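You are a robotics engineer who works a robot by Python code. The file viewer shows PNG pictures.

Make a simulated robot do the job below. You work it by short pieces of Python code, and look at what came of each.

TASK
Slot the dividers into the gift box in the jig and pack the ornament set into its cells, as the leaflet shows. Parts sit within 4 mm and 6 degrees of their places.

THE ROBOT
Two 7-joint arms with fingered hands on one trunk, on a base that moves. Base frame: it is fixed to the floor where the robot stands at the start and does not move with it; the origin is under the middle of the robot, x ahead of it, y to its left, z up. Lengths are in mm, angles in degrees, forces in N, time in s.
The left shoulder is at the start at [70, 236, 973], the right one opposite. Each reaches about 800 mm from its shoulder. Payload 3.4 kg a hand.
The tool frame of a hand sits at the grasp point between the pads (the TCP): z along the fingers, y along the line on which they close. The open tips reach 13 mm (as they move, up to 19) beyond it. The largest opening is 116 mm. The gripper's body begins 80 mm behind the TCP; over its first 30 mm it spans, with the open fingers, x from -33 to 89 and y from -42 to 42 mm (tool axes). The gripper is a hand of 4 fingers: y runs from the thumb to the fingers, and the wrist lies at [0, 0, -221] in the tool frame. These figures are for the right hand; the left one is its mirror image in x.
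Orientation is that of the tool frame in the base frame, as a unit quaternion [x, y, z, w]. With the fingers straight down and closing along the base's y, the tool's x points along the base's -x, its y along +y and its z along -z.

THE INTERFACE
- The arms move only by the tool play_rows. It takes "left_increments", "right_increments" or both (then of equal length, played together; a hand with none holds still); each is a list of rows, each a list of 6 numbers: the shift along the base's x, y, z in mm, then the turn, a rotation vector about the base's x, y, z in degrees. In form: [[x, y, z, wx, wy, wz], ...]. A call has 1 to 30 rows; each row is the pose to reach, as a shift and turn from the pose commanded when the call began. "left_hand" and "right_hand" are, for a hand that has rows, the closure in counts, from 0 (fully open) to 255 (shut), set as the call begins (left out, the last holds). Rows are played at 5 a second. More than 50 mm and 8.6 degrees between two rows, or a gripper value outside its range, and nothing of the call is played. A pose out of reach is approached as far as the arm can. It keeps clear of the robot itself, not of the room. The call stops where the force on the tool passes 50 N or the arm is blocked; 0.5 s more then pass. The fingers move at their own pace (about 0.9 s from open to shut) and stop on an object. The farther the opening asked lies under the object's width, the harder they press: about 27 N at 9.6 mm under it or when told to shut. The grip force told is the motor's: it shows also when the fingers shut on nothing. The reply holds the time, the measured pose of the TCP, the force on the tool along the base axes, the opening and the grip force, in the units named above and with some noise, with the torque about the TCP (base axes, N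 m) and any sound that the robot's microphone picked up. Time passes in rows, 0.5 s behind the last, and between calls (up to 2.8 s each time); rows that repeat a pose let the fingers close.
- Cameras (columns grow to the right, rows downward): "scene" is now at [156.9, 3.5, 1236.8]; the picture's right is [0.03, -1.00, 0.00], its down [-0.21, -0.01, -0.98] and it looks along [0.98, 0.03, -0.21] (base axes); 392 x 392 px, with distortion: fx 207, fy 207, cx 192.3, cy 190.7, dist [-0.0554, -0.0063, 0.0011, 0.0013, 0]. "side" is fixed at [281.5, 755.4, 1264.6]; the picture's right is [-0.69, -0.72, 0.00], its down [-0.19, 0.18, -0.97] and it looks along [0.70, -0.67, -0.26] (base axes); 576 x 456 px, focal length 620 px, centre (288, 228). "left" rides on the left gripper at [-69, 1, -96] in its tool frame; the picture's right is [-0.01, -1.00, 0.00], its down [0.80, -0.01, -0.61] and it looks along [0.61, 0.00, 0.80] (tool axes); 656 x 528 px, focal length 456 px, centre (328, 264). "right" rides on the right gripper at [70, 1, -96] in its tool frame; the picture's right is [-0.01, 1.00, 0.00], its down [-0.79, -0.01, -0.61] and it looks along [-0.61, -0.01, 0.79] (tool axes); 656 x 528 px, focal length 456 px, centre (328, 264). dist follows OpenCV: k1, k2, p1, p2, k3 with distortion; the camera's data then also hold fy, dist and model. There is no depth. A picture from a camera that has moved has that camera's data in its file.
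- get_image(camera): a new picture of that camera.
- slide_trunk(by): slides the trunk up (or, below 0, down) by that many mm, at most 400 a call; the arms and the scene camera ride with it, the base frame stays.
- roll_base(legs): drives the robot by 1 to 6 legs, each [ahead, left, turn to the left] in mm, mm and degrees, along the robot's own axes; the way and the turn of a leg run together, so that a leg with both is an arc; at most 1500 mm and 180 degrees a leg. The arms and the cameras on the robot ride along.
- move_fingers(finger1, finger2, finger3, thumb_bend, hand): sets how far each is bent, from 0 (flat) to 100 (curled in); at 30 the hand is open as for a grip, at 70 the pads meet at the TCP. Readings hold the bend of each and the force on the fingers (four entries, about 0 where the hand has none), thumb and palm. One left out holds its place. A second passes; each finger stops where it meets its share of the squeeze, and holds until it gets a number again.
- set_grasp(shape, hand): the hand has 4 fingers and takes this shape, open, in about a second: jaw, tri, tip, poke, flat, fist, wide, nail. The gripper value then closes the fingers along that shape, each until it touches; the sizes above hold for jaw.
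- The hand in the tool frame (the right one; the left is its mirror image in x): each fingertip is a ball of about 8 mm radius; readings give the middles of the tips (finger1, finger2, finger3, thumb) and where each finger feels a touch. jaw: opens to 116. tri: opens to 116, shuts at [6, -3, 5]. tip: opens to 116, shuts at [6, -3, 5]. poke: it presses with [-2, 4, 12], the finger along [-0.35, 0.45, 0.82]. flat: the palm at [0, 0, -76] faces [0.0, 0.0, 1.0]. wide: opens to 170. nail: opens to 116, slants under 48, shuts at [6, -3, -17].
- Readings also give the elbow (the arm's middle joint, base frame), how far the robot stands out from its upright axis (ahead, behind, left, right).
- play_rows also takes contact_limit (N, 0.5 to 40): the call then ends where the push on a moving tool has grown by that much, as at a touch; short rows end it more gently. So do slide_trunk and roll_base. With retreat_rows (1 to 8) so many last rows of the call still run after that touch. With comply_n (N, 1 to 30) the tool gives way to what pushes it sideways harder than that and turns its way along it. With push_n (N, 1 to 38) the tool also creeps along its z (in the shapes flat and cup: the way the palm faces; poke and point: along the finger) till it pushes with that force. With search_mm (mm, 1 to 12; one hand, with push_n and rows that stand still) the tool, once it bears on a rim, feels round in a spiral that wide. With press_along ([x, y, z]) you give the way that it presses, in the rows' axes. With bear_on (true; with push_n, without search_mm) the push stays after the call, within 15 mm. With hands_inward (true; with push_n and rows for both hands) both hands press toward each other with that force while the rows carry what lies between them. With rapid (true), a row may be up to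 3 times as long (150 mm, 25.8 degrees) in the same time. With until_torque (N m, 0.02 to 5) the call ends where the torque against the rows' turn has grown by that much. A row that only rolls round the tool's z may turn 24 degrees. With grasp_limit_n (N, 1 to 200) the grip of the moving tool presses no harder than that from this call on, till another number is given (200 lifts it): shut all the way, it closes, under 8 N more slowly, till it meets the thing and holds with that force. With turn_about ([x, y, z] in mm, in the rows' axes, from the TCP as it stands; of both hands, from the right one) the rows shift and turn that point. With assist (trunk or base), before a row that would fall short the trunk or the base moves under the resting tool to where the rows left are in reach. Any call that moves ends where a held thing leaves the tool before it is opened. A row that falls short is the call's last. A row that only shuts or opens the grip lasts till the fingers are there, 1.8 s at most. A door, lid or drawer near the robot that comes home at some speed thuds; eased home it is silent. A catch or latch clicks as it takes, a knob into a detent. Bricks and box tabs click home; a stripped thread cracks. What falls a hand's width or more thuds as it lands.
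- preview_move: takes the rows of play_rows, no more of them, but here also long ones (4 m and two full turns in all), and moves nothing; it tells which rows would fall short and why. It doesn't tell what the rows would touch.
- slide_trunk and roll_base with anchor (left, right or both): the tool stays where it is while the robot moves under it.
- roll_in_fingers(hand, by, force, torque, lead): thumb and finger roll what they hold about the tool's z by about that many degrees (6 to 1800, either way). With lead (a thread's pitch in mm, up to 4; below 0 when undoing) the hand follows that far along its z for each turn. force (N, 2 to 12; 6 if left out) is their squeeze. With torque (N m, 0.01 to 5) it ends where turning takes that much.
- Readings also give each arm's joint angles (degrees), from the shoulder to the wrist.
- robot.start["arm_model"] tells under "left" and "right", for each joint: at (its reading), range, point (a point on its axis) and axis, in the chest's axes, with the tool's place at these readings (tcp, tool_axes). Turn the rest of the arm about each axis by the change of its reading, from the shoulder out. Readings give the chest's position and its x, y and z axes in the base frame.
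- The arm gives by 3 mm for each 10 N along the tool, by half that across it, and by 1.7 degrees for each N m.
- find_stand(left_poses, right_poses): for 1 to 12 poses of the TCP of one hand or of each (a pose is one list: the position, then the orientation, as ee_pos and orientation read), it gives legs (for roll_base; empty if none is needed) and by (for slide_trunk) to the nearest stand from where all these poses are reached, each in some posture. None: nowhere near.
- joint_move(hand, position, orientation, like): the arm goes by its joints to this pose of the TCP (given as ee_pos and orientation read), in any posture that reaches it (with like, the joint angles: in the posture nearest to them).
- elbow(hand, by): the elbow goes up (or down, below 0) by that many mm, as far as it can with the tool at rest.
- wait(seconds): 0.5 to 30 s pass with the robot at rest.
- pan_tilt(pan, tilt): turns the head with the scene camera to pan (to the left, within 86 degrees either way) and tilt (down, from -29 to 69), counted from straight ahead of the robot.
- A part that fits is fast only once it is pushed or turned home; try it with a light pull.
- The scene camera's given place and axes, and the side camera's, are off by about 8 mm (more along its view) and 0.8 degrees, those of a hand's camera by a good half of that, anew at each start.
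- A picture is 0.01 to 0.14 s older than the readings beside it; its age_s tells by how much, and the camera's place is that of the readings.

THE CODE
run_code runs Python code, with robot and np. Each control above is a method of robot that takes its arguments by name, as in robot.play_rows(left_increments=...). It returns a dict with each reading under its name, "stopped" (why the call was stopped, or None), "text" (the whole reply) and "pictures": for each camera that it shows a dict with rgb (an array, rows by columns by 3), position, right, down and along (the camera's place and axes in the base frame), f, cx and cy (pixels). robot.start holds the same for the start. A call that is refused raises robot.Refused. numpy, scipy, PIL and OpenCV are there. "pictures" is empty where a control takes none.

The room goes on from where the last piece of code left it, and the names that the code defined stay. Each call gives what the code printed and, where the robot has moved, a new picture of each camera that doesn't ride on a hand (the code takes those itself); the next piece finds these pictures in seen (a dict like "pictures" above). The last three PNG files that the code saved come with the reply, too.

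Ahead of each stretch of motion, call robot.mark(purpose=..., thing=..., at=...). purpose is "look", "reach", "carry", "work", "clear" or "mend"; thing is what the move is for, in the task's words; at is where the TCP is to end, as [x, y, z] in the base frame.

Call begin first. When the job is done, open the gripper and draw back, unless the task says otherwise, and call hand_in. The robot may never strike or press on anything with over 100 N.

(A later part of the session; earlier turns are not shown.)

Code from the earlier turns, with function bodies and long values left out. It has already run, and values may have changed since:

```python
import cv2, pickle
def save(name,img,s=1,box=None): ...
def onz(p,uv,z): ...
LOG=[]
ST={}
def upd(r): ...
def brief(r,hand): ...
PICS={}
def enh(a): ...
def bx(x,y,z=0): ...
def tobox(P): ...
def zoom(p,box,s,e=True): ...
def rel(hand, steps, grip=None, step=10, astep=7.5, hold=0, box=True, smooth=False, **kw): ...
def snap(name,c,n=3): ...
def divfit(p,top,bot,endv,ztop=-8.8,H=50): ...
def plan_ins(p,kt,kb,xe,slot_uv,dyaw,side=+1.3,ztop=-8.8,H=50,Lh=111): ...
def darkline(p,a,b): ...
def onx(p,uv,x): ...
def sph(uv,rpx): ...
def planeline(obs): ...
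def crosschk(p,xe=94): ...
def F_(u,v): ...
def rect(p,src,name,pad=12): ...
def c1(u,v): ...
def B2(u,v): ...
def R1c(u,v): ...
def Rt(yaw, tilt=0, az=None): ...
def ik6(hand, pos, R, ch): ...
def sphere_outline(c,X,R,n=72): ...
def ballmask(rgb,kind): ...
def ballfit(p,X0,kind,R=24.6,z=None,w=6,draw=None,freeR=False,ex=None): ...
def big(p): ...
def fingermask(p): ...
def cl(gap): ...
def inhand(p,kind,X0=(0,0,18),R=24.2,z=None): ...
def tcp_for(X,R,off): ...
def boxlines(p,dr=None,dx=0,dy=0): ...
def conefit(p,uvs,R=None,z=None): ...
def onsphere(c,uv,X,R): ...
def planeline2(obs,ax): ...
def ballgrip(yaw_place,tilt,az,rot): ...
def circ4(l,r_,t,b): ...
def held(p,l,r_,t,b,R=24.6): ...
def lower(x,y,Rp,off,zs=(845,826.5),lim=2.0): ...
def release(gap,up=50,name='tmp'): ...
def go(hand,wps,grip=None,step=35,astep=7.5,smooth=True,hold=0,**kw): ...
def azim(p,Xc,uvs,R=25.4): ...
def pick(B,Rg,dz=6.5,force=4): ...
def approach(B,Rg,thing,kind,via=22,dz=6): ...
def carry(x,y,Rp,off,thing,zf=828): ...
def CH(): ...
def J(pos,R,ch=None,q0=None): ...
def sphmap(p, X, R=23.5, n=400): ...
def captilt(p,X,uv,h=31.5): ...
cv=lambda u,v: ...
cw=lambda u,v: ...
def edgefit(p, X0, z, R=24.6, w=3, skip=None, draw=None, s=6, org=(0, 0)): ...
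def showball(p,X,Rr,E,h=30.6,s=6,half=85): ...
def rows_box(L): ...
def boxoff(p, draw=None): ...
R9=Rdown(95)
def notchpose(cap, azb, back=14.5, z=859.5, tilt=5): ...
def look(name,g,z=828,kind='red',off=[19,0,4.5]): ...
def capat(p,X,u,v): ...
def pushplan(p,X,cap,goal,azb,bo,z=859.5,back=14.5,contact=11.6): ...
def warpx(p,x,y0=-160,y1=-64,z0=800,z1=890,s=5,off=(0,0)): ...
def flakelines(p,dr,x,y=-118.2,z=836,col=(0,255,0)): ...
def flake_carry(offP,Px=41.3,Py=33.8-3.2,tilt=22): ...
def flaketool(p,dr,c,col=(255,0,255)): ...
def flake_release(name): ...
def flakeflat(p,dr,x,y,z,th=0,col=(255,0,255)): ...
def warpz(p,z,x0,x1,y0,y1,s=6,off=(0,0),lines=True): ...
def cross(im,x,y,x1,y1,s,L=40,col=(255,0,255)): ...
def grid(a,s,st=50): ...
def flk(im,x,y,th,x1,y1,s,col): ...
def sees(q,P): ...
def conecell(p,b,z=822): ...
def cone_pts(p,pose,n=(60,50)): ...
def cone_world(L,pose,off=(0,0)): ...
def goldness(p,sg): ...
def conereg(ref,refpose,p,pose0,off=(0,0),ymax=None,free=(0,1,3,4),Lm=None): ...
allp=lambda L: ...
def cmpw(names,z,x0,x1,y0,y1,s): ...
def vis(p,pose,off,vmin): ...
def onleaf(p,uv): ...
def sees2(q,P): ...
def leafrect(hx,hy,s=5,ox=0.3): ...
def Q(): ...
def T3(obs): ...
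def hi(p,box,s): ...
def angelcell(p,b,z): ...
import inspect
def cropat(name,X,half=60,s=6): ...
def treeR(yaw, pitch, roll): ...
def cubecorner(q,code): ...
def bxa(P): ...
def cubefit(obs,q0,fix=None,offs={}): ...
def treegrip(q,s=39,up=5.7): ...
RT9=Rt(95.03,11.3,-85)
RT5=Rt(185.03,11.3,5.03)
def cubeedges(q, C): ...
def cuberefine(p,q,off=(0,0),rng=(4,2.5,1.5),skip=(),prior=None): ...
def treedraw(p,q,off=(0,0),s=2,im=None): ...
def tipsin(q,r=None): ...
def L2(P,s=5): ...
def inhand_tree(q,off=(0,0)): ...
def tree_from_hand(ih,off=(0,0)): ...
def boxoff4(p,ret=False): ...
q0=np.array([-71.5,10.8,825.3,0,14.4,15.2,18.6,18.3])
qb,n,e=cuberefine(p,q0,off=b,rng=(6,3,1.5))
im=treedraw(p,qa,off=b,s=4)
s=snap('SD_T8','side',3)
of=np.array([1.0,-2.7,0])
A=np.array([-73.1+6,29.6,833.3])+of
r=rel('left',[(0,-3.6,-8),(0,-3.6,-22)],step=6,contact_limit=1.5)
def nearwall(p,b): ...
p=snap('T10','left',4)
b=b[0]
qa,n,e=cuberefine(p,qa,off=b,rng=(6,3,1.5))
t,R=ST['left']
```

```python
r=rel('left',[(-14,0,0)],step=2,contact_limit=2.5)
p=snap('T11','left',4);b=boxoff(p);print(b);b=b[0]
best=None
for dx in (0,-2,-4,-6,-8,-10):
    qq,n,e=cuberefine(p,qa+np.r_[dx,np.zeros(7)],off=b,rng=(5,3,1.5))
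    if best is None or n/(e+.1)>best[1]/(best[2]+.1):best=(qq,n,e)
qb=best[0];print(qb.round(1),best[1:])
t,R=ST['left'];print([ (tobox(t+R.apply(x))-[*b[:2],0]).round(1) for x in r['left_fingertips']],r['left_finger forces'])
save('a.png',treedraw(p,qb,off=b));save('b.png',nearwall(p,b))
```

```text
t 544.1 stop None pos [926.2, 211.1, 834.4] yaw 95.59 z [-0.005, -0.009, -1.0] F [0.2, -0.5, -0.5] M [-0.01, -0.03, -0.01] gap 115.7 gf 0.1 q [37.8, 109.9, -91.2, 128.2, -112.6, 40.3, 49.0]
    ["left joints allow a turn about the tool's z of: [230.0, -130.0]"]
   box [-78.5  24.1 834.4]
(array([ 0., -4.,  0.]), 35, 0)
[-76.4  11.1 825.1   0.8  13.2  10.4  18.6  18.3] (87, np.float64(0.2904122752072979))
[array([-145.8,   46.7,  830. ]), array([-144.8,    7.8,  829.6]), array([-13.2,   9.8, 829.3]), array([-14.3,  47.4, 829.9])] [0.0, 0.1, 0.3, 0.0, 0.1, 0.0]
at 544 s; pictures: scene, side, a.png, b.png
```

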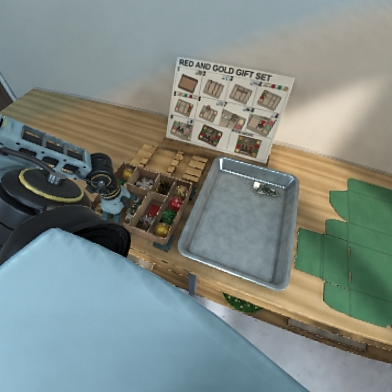

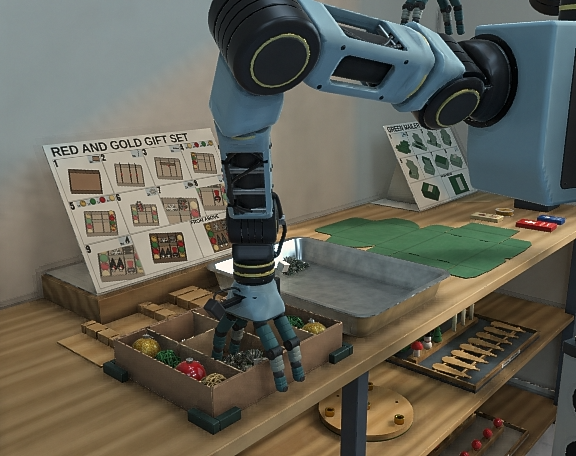

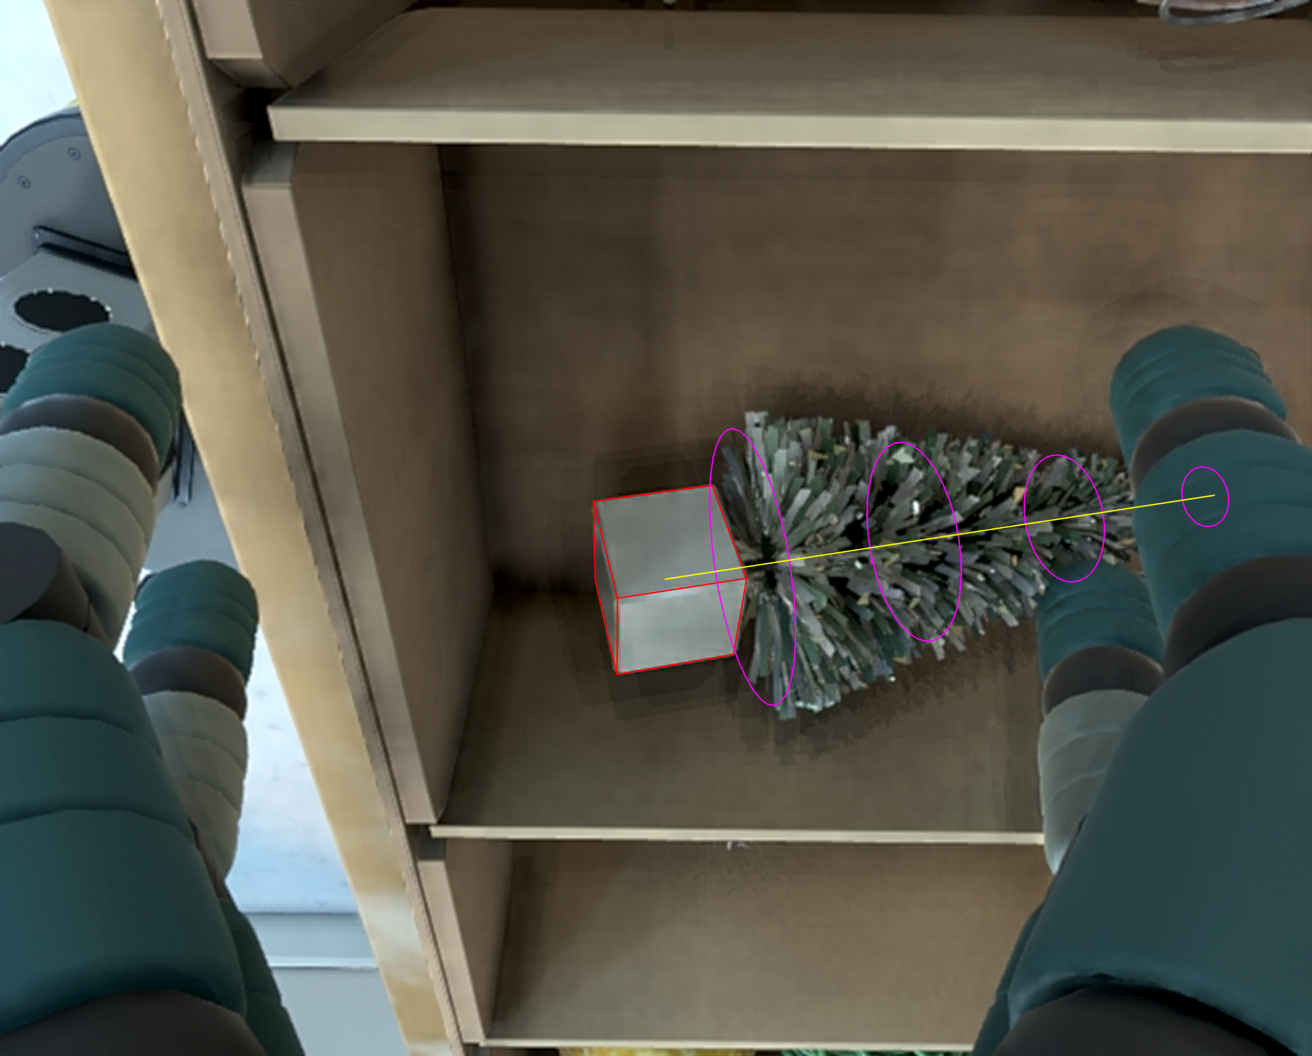

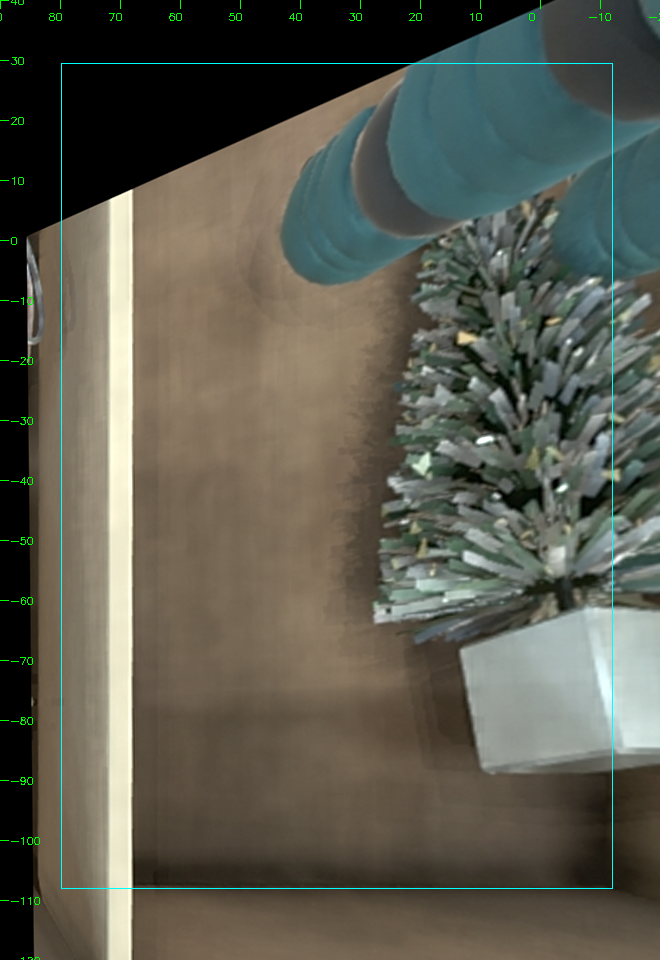

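```python
r=rel('left',[(-4.2,0.6,0)],step=1.5,contact_limit=2.5)
p=snap('T12','left',4);b=boxoff(p);print(b);b=b[0]
def treefind(p,q,b,dxs=(0,-2,-4,-6,2,4),dys=(0,),**kw):
    best=None
    for dx in dxs:
      for dy in dys:
        qq,n,e=cuberefine(p,q+np.r_[dx,dy,np.zeros(6)],off=b,rng=(5,3,1.5),**kw)
        if best is None or n/(e+.1)>best[1]/(best[2]+.1):best=(qq,n,e)
    print(best[0].round(1),best[1],round(best[2],2));return best[0]
qb=treefind(p,qb,b)
t,R=ST['left'];print([ (tobox(t+R.apply(x))-[*b[:2],0]).round(1) for x in r['left_fingertips']],r['left_finger forces'])
save('a.png',treedraw(p,qb,off=b));save('b.png',nearwall(p,b))
```

```text
t 545.2 stop None pos [921.9, 211.3, 834.1] yaw 95.59 z [-0.005, -0.009, -1.0] F [0.6, 0.1, 0.2] M [0.0, -0.03, 0.0] gap 115.6 gf 0.1 q [37.6, 110.3, -91.7, 128.7, -113.3, 39.7, 49.5]
    ["left joints allow a turn about the tool's z of: [230.0, -130.0]"]
   box [-82.8  24.7 834.1]
(array([ 0. , -3.6,  0. ]), 27, 0)
[-79.9  10.8 824.6   0.6  13.7  10.3  18.6  18.3] 87 0.25
[array([-149.5,   46.7,  829.5]), array([-148.6,    7.8,  829.1]), array([-17. ,   9.7, 828.8]), array([-18. ,  47.3, 829.4])] [0.0, 0.0, 0.3, 0.1, 0.0, 0.1]
at 545 s; pictures: scene, side, a.png, b.png
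```

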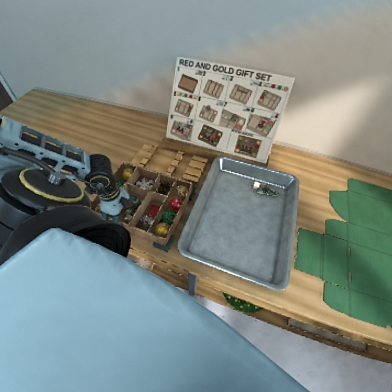

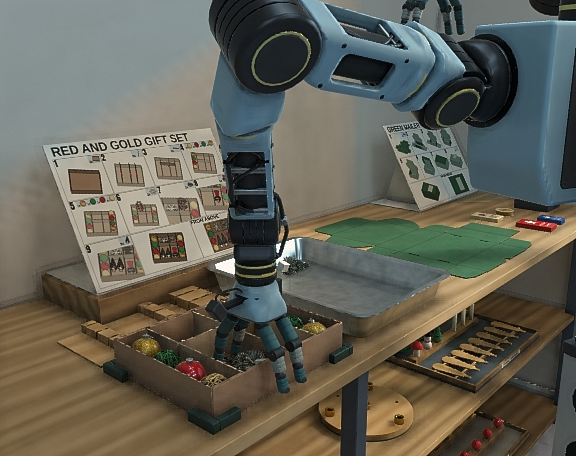

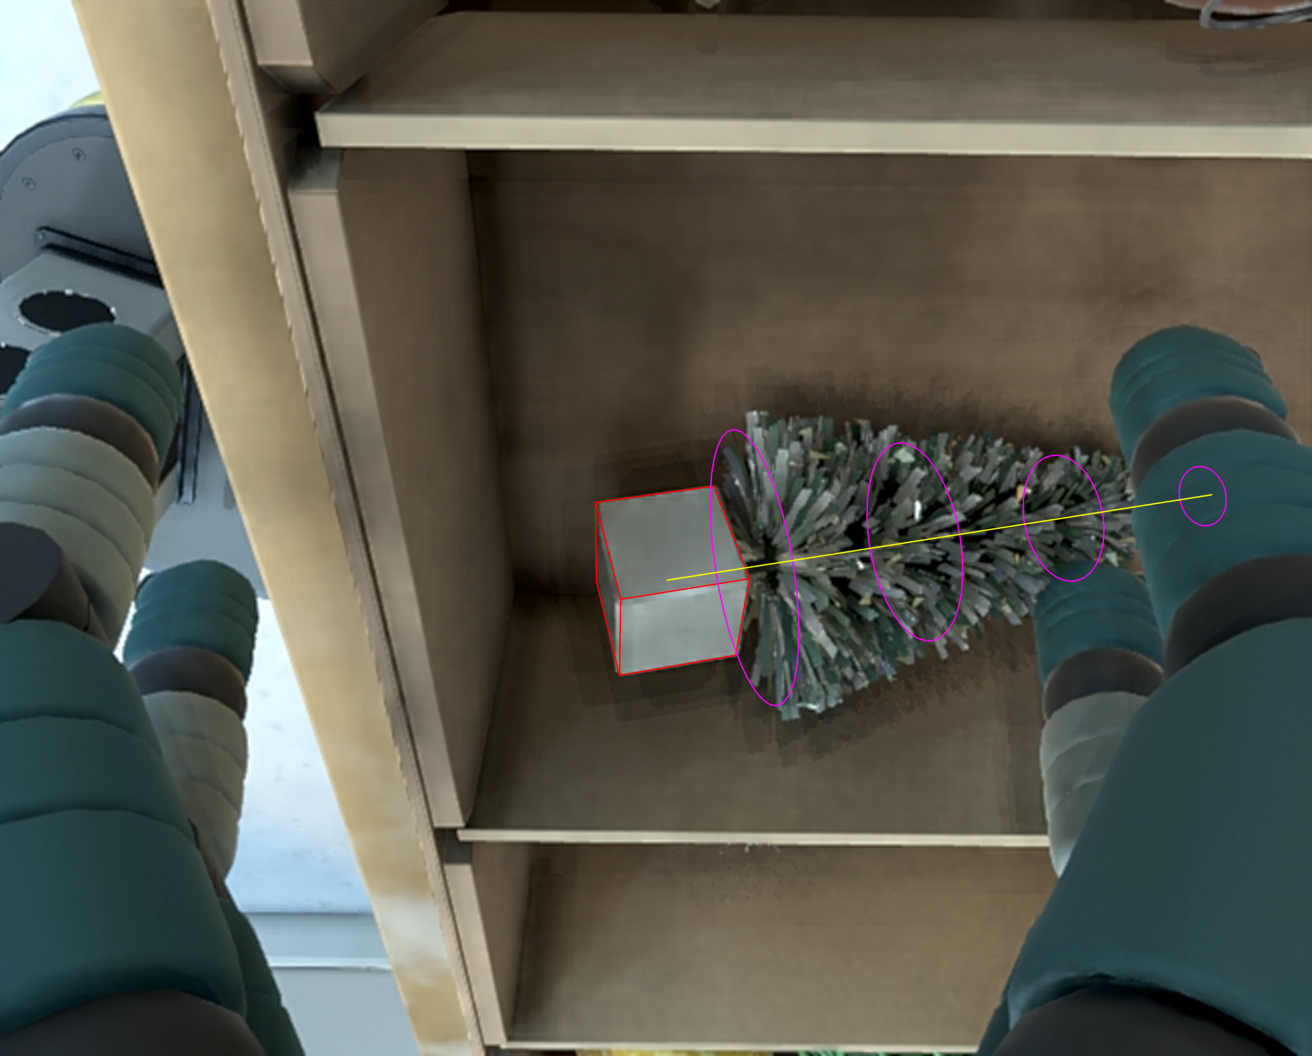

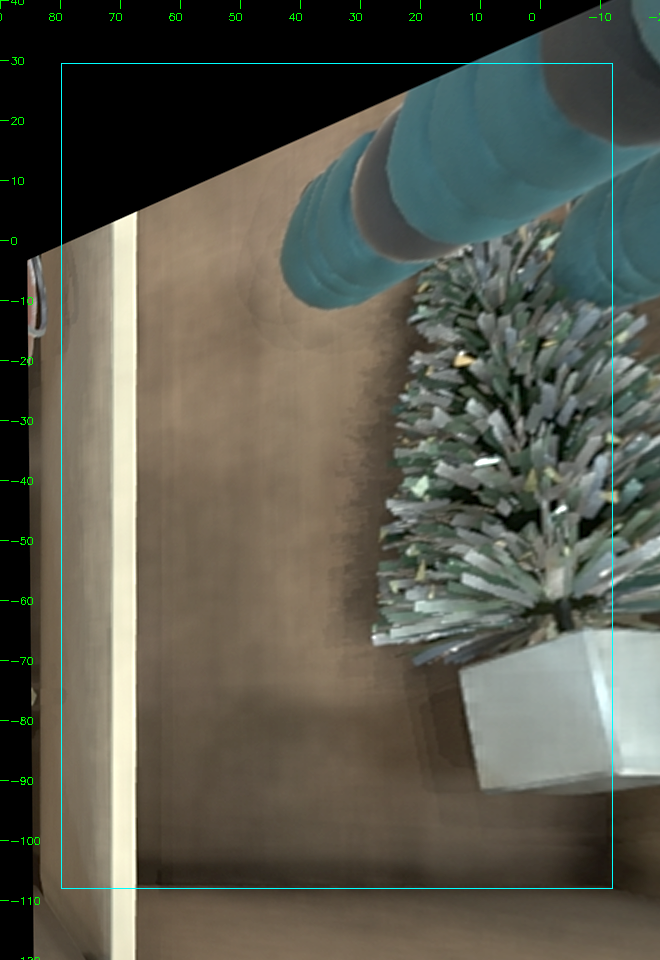

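```python
last=None
for l in LOG:
    v=l['robot x, y, heading']
    if last is None or np.abs(np.array(v)-last).max()>4: print(l['clock'],v,l['stands out']);last=np.array(v)
q2=np.array([209.3,-358.3,825.5,-90,11.3,14,18.6,18.3]);G2=treegrip(q2)+[0,0,0];print(G2)
for tilt in(0,5,8,11.3):print(tilt,J(bx(*G2),Rt(95.03,tilt,-85)))
pose=lambda P,R:[*map(float,P),*map(float,R.as_quat())]
print(robot.find_stand(left_poses=[pose(bx(*G2),RT9),pose(bx(*(G2+[0,-6,70])),RT9),pose(bx(-40,53.5,872),RT5)]))
s=snap('S_T','scene',2);save('a.png',s['rgb'],3)
```

```text
11.4 [603.6, 48.4, -4.8] [594.0, 263.0, 484.0, 317.0]
88.2 [609.7, -155.4, -15.4] [594.0, 263.0, 491.0, 319.0]
[ 209.3 -397.7  823.4]
0 (array([  68.,   -4.,  -72.,   12., -113.,   70.,   36.]), np.float64(12.5))
5 (array([  68.,   -5.,  -75.,   12., -116.,   72.,   39.]), np.float64(19.1))
8 (array([  69.,   -6.,  -79.,   12., -114.,   72.,   40.]), np.float64(23.3))
11.3 (array([  69.,   -7.,  -79.,   12., -117.,   74.,   42.]), np.float64(28.2))
{'stopped': None, 'text': 'legs: [[75.0, -150.0, 0.0], [0.0, 0.0, -15.0]]\nby: -100.0', 'legs': [[75.0, -150.0, 0.0], [0.0, 0.0, -15.0]], 'by': -100.0, 'pictures': {}}
at 545 s; pictures: scene, side, a.png
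```

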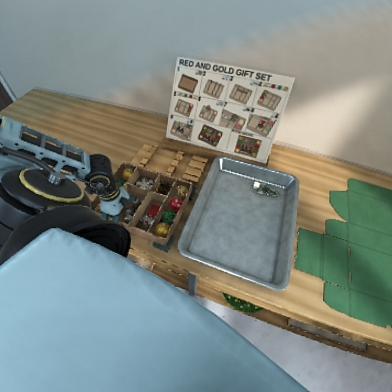

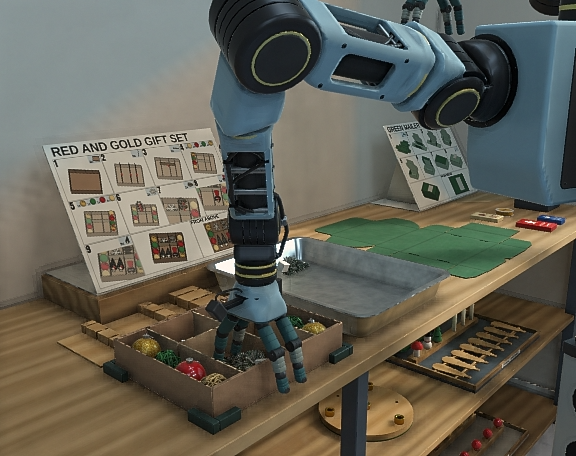

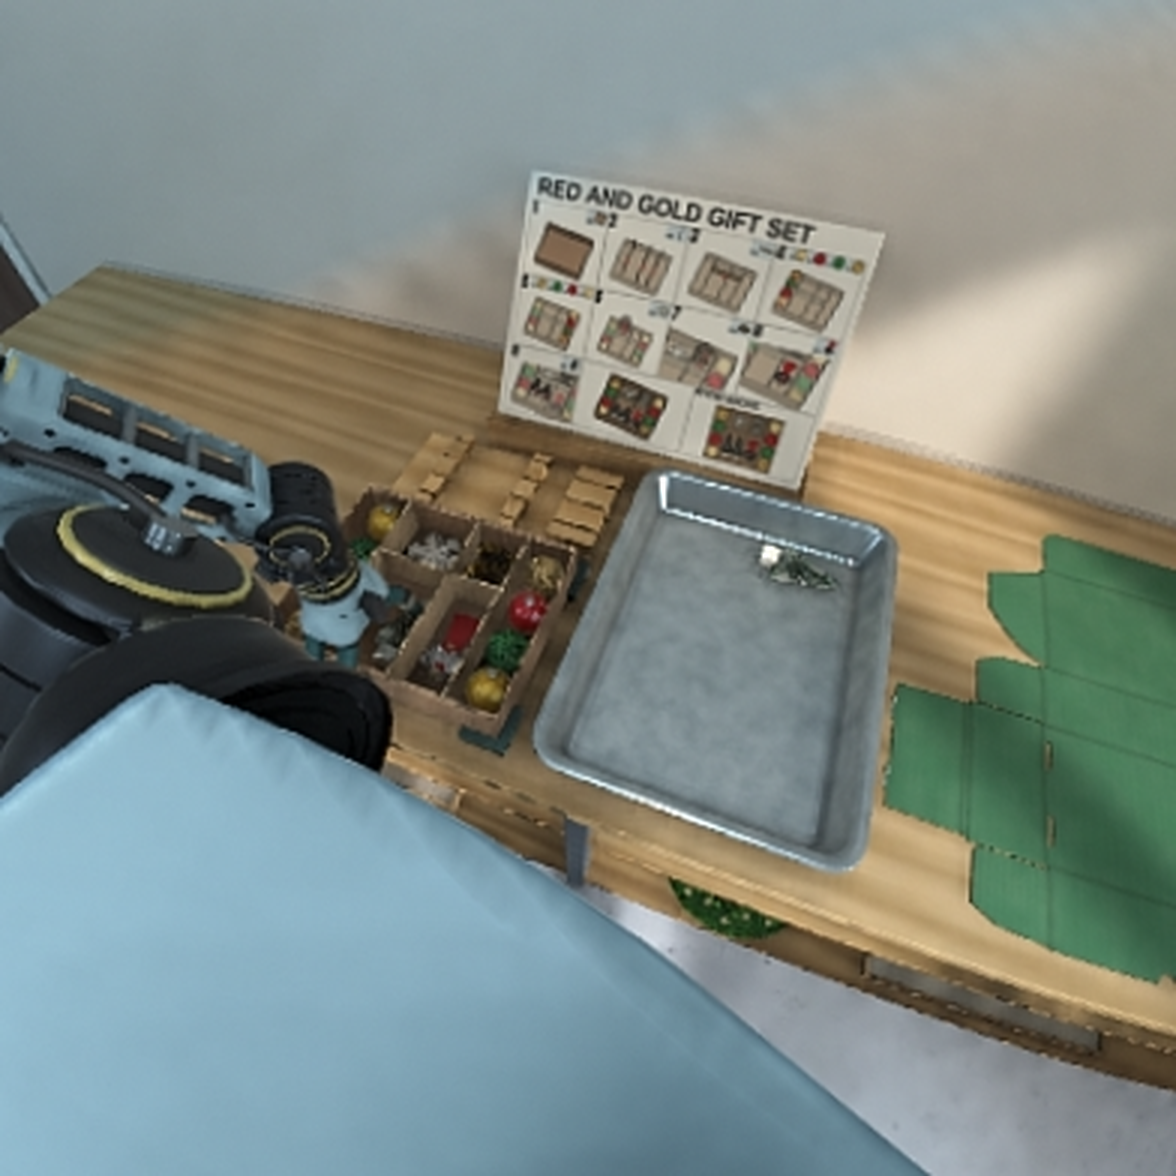

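```python
s=PICS['S_T'];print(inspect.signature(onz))
for uv in [(400,758),(600,850),(800,935),(1000,1020),(1170,1090)]:
    try:print(tobox(onz(s,(uv[0]/3-.33,uv[1]/3-.33),800)).round())
    except Exception as e:print(e)
for n in['S0','C0','C1','C31','C89']:print(n,PICS[n]['cam'],PICS[n]['position'],PICS[n]['along'])
save('a.png',np.hstack([PICS['C0']['rgb'],PICS['C1']['rgb']]) if PICS['C0']['rgb'].shape==PICS['C1']['rgb'].shape else PICS['C0']['rgb'],2)
save('b.png',robot.start['pictures']['scene']['rgb'],2.5)
```

```text
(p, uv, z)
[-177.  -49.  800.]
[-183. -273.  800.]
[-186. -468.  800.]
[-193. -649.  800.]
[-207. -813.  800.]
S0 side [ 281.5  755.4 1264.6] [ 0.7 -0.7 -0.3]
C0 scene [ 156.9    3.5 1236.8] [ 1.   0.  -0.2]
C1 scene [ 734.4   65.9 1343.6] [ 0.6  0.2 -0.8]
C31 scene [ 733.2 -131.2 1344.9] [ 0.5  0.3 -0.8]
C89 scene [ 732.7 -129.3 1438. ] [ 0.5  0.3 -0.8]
at 545 s; pictures: a.png, b.png
```

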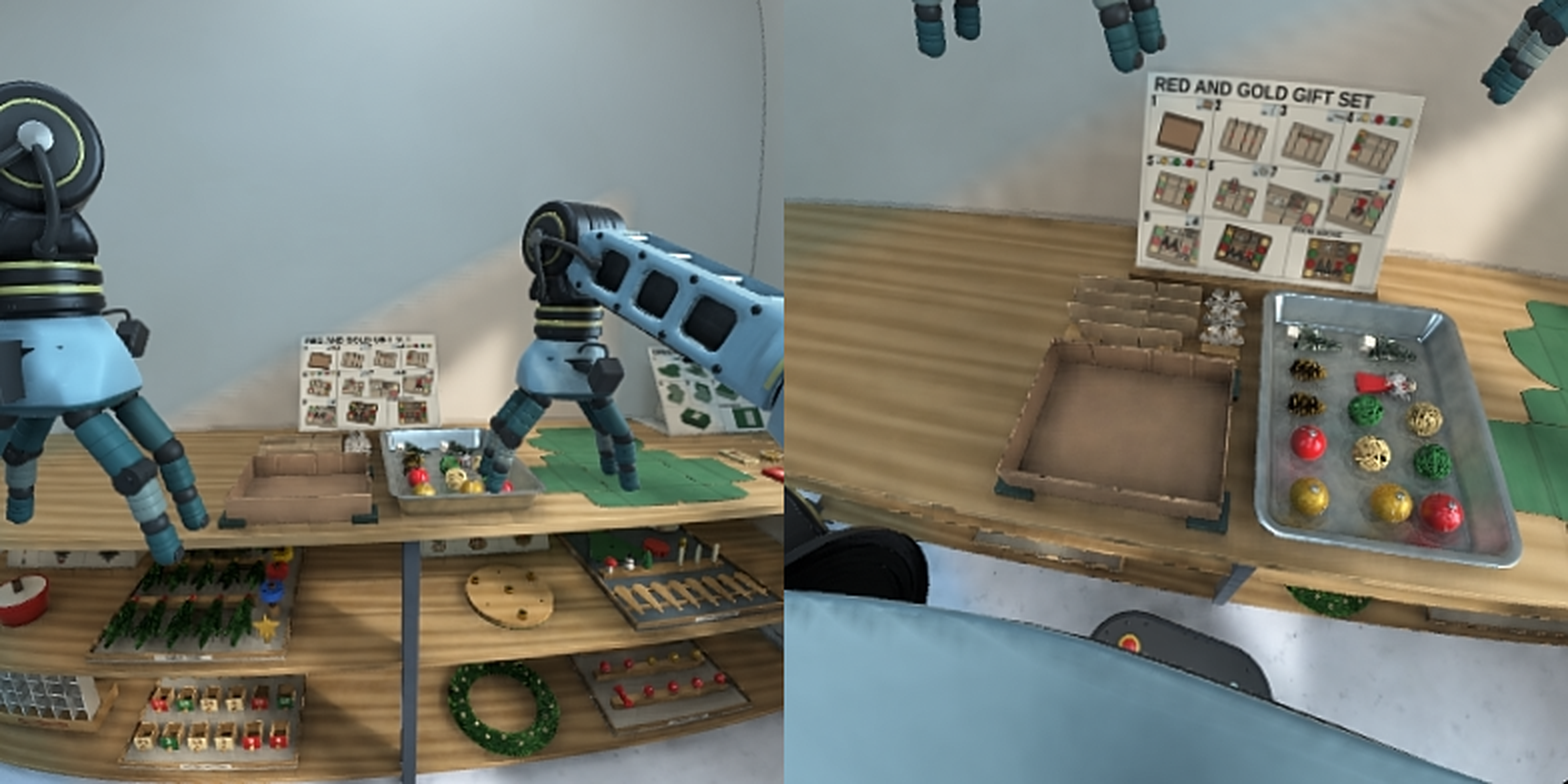

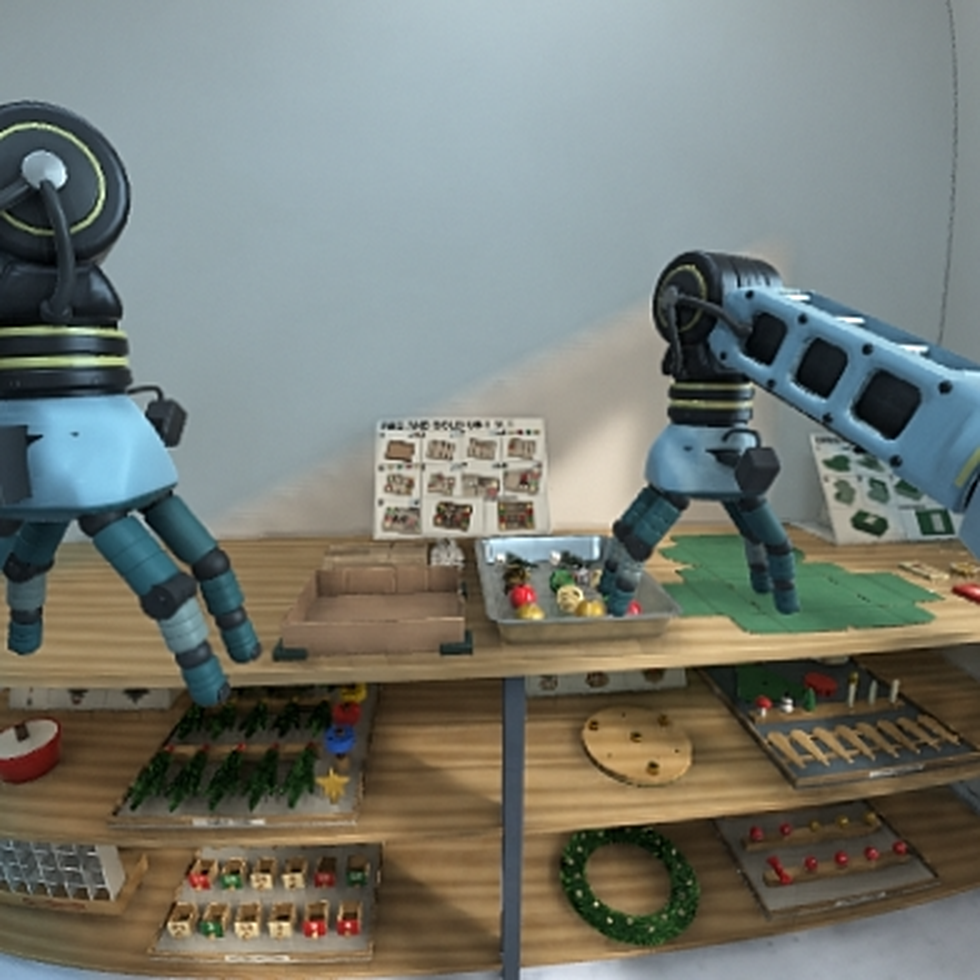

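```python
robot.mark(purpose='clear',thing='tree',at=bx(-55,20,908).tolist())
r=rel('left',[(2,0,4),(3,0,14),(3,0,30),(6,0,48),(28,-4,74)],step=20)
p=snap('T13','left',4);b=boxoff(p);print(b,boxoff4(p));b=b[0]
qc=treefind(p,qb,b,dxs=(0,-2,2))
save('a.png',treedraw(p,qc,off=b))
robot.mark(purpose='reach',thing='tree',at=bx(*G2).tolist())
r=upd(robot.roll_base(legs=[[36,-115,0]]));brief(r,'left');print(r['robot x, y, heading'],tobox(ST['left'][0]))
```

```text
t 546.7 stop None pos [947.5, 209.5, 908.8] yaw 95.43 z [-0.007, -0.01, -1.0] F [-0.8, 0.1, -0.4] M [-0.02, -0.01, 0.02] gap 115.6 gf 0.0 q [43.4, 118.9, -81.9, 133.7, -97.8, 51.0, 39.6]
    ["left joints allow a turn about the tool's z of: [210.0, -130.0]"]
   box [-57.4  20.7 908.8]
(array([ 0.4, -3.4, -0.2]), 44, 12) (array([-0.2, -2.3, -0.1,  1.1]), Counter({-80: 44, -13.4: 43, 30.8: 23}))
[-81.5  12.4 826.3   2.5  10.7  11.   18.6  18.3] 46 0.2
t 548.7 stop None pos [955.5, 92.5, 907.7] yaw 95.43 z [-0.005, -0.009, -1.0] F [-0.1, 0.1, -0.3] M [0.02, 0.0, 0.01] gap 115.6 gf 0.0 q [43.4, 118.9, -81.9, 133.6, -97.8, 50.9, 39.6]
[621.8, -269.3, -15.2] [-59.7 -96.6 907.7]
at 549 s; pictures: scene, side, a.png
```

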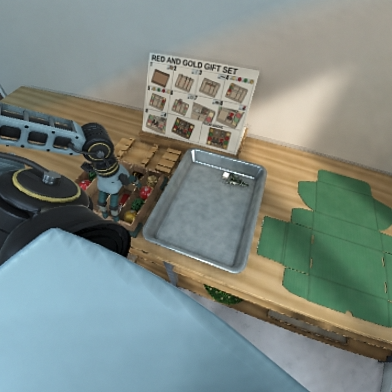

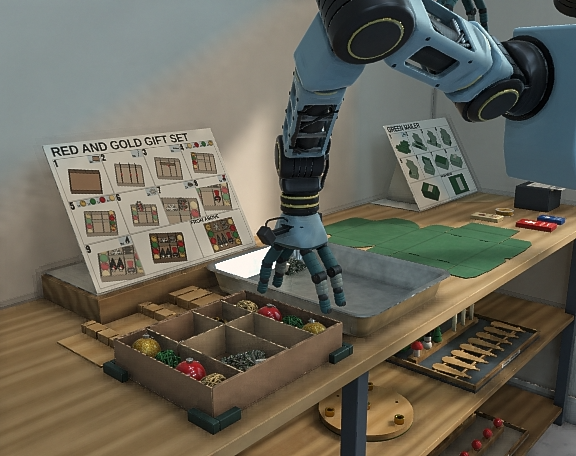

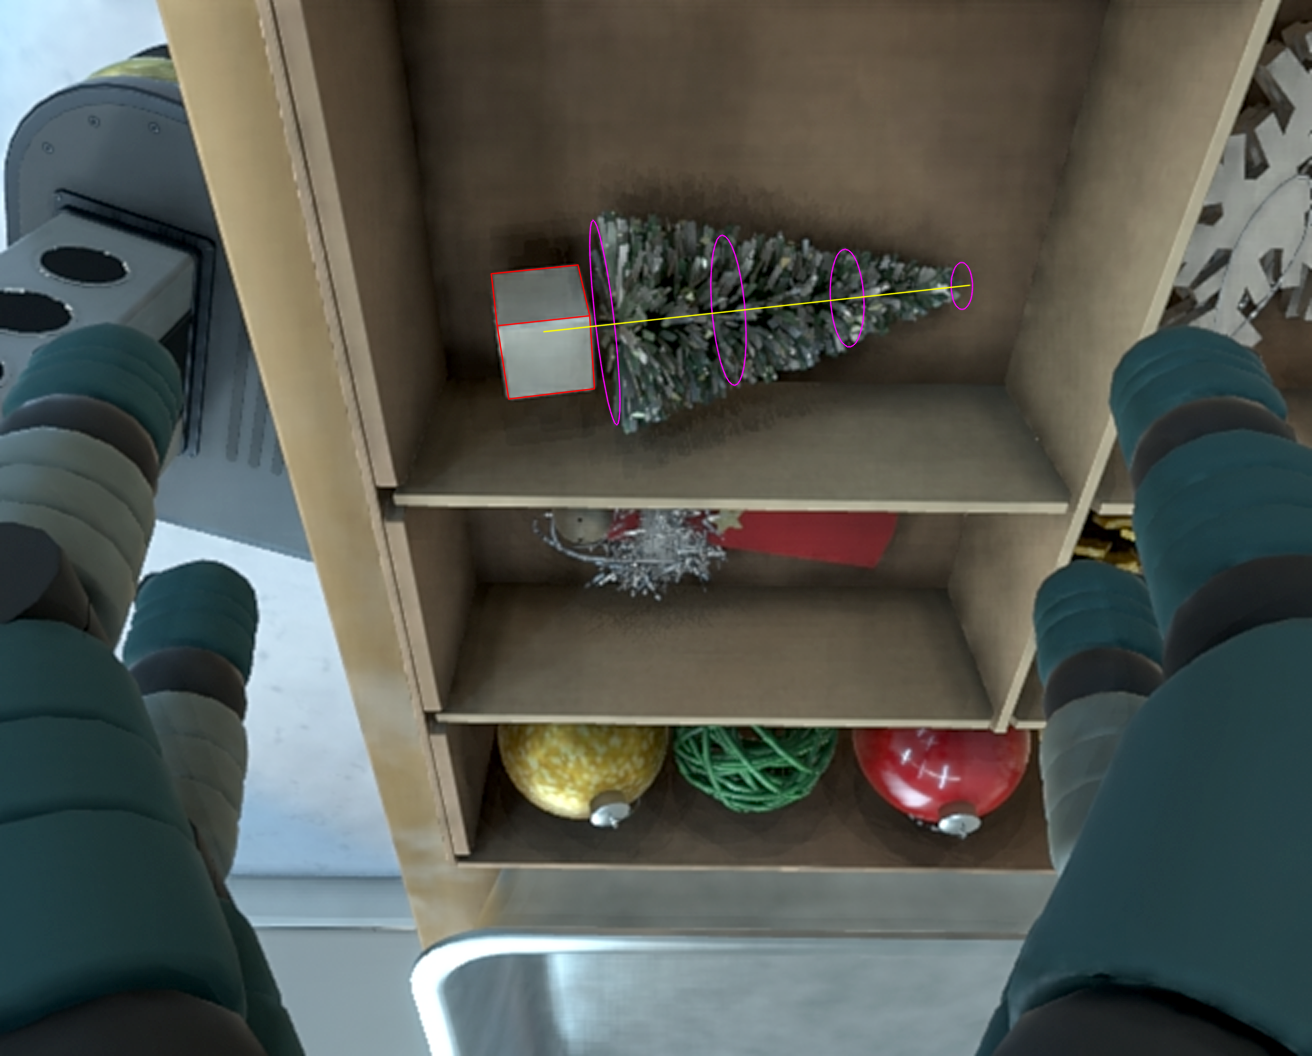

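```python
p=snap('T14','left',4);print(boxoff(p));save('b.png',big(p))
H=G2+[0,-6,57]
print(J(bx(*G2),RT9))
r=go('left',[(bx(150,-340,908),RT9,42),(bx(*H),RT9,25)],grip=cl(60))
p=snap('T15','left',4)
q2f=treefind(p,np.array([209.3,-358.3,825.5,-90,13.5,15,18.6,18.3]),(0,0),dxs=(0,-3,3),dys=(0,-3,3))
save('a.png',treedraw(p,q2f));print(tobox(ST['left'][0]))
```

```text
(array([ 0.8, -2.6,  0. ]), 23, 5)
(array([  69.,   13.,  -90.,   31., -106.,   78.,   41.]), np.float64(0.1))
t 552.6 stop None pos [1249.6, -186.4, 880.9] yaw 94.89 z [-0.015, 0.195, -0.981] F [0.5, 0.1, -0.4] M [0.02, 0.02, 0.0] gap 59.8 gf 0.1 q [67.3, 21.5, -72.6, 49.0, -119.6, 90.5, 46.3]
    ["left joints allow a turn about the tool's z of: [220.0, -130.0]"]
[ 208.9 -357.8  824.9  -89.2   13.9   15.1   18.6   18.3] 91 0.25
[ 208.5 -400.8  880.6]
at 553 s; pictures: scene, side, b.png, a.png
```

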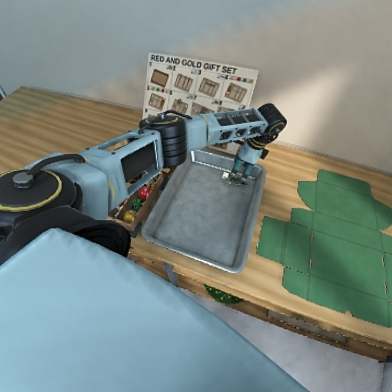

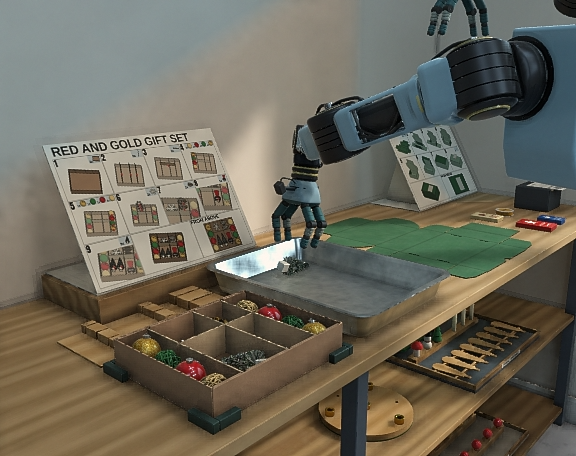

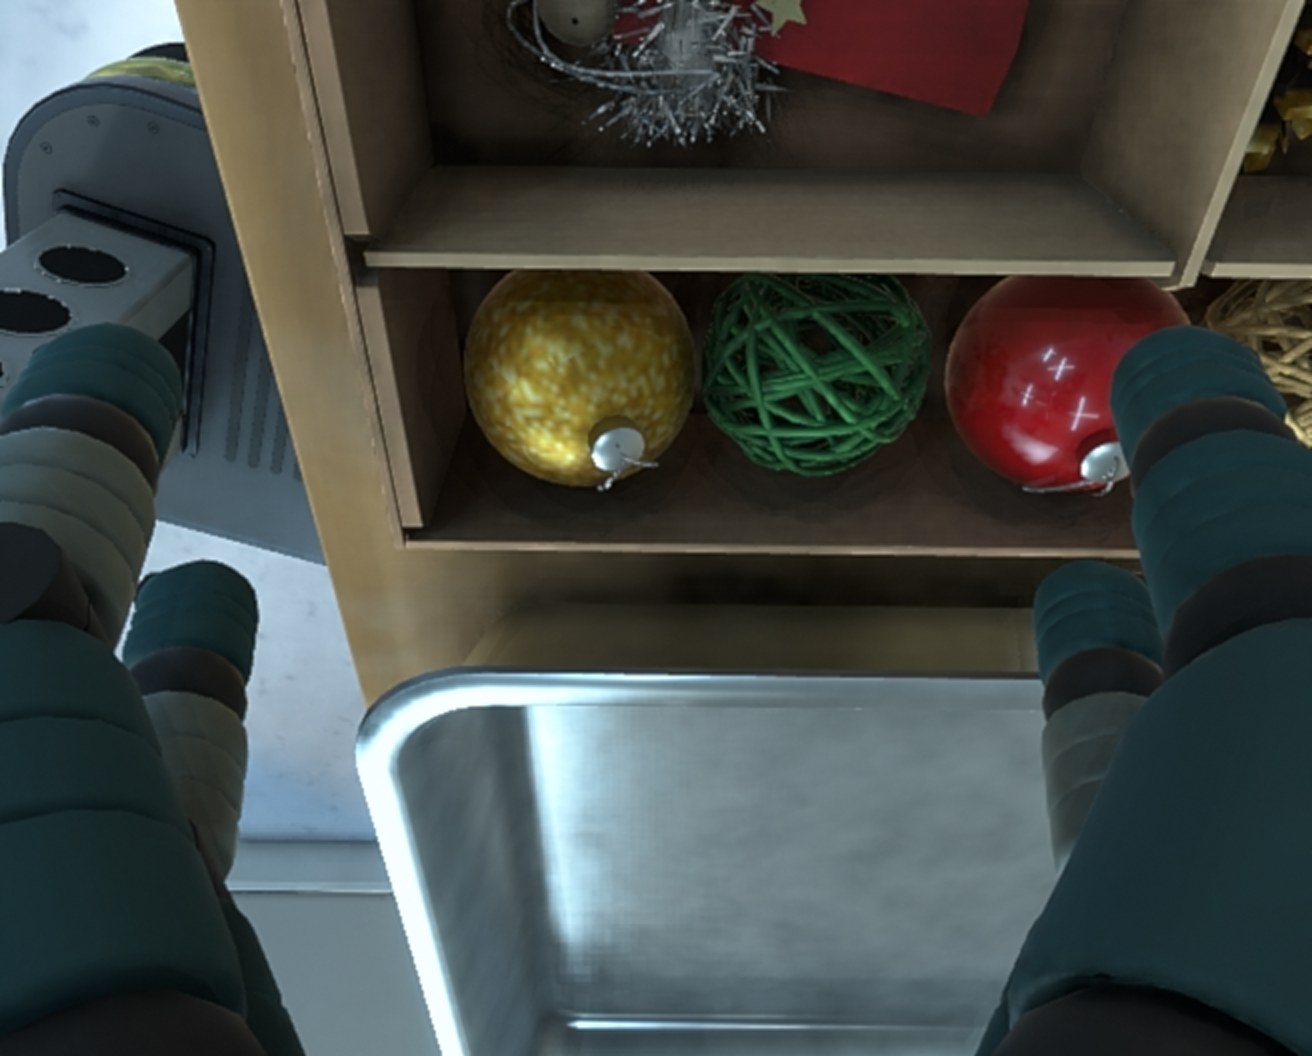

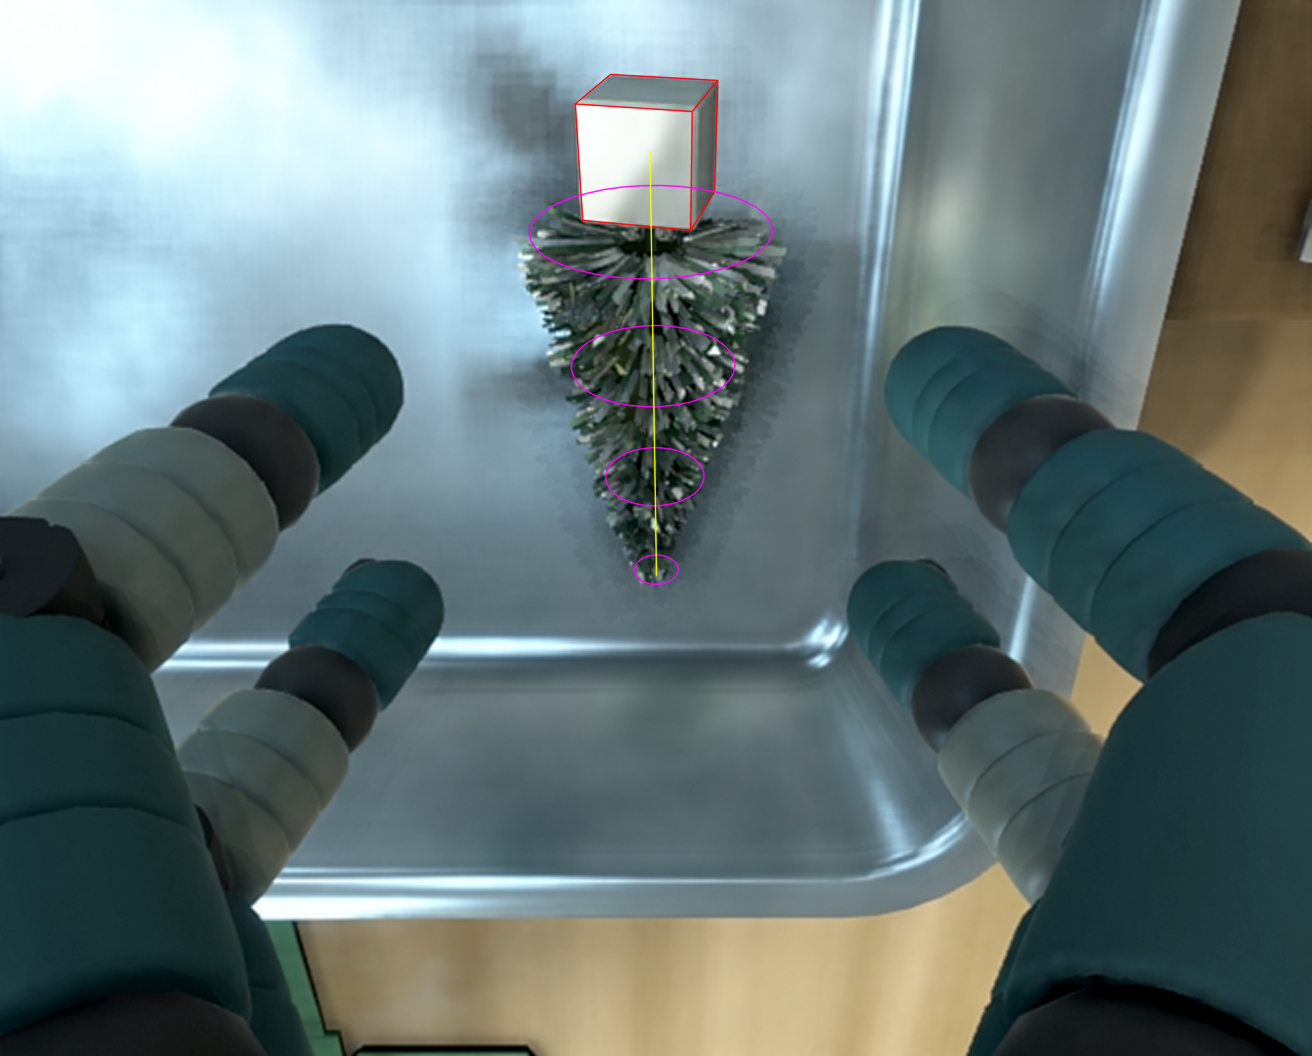

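```python
G=np.array([209.1+2.0,-399.3,823.6])
r=go('left',[(bx(*(G+[0,-1,22])),RT9,15),(bx(*G),RT9,6)],contact_limit=2.5)
p=snap('T16','left',3);t,R=ST['left'];print(tobox(t))
q2f,n,e=cuberefine(p,q2f,rng=(8,4,1.5));print(q2f.round(1),n,e,tipsin(q2f))
lat=np.mean([x[1] for x in tipsin(q2f)]);print(lat)
if abs(lat)<1.3 and r['stopped'] is None:
    r=upd(robot.play_rows(left_increments=[[0,0,0,0,0,0]]*2,left_hand=255,grasp_limit_n=3));brief(r,'left')
    print(r['left_fingertips'],r['left_finger forces'],r.get('left_touch'))
    p=snap('T17','left',3);q2f,n,e=cuberefine(p,q2f,rng=(8,4,1.5));print(q2f.round(1),tipsin(q2f))
save('a.png',treedraw(p,q2f))
```

```text
t 555.3 stop None pos [1251.0, -187.5, 825.0] yaw 94.73 z [-0.015, 0.198, -0.98] F [-1.9, -0.7, 0.6] M [-0.01, -0.12, -0.06] gap 59.8 gf 0.2 q [64.7, 14.0, -74.1, 33.7, -120.4, 81.9, 41.0]
    ["left joints allow a turn about the tool's z of: [210.0, -130.0]"]
[ 209.9 -401.1  825. ]
[ 208.5 -357.4  827.6  -90.4   11.3   12.1   18.6   18.3] 134 0.2834390486100144 [[23.6, -37.1, 1.0], [62.2, -36.0, 1.3], [62.3, 40.1, 0.7], [24.2, 39.5, 1.2]]
1.6250000000000018
at 555 s; pictures: scene, side, a.png
```

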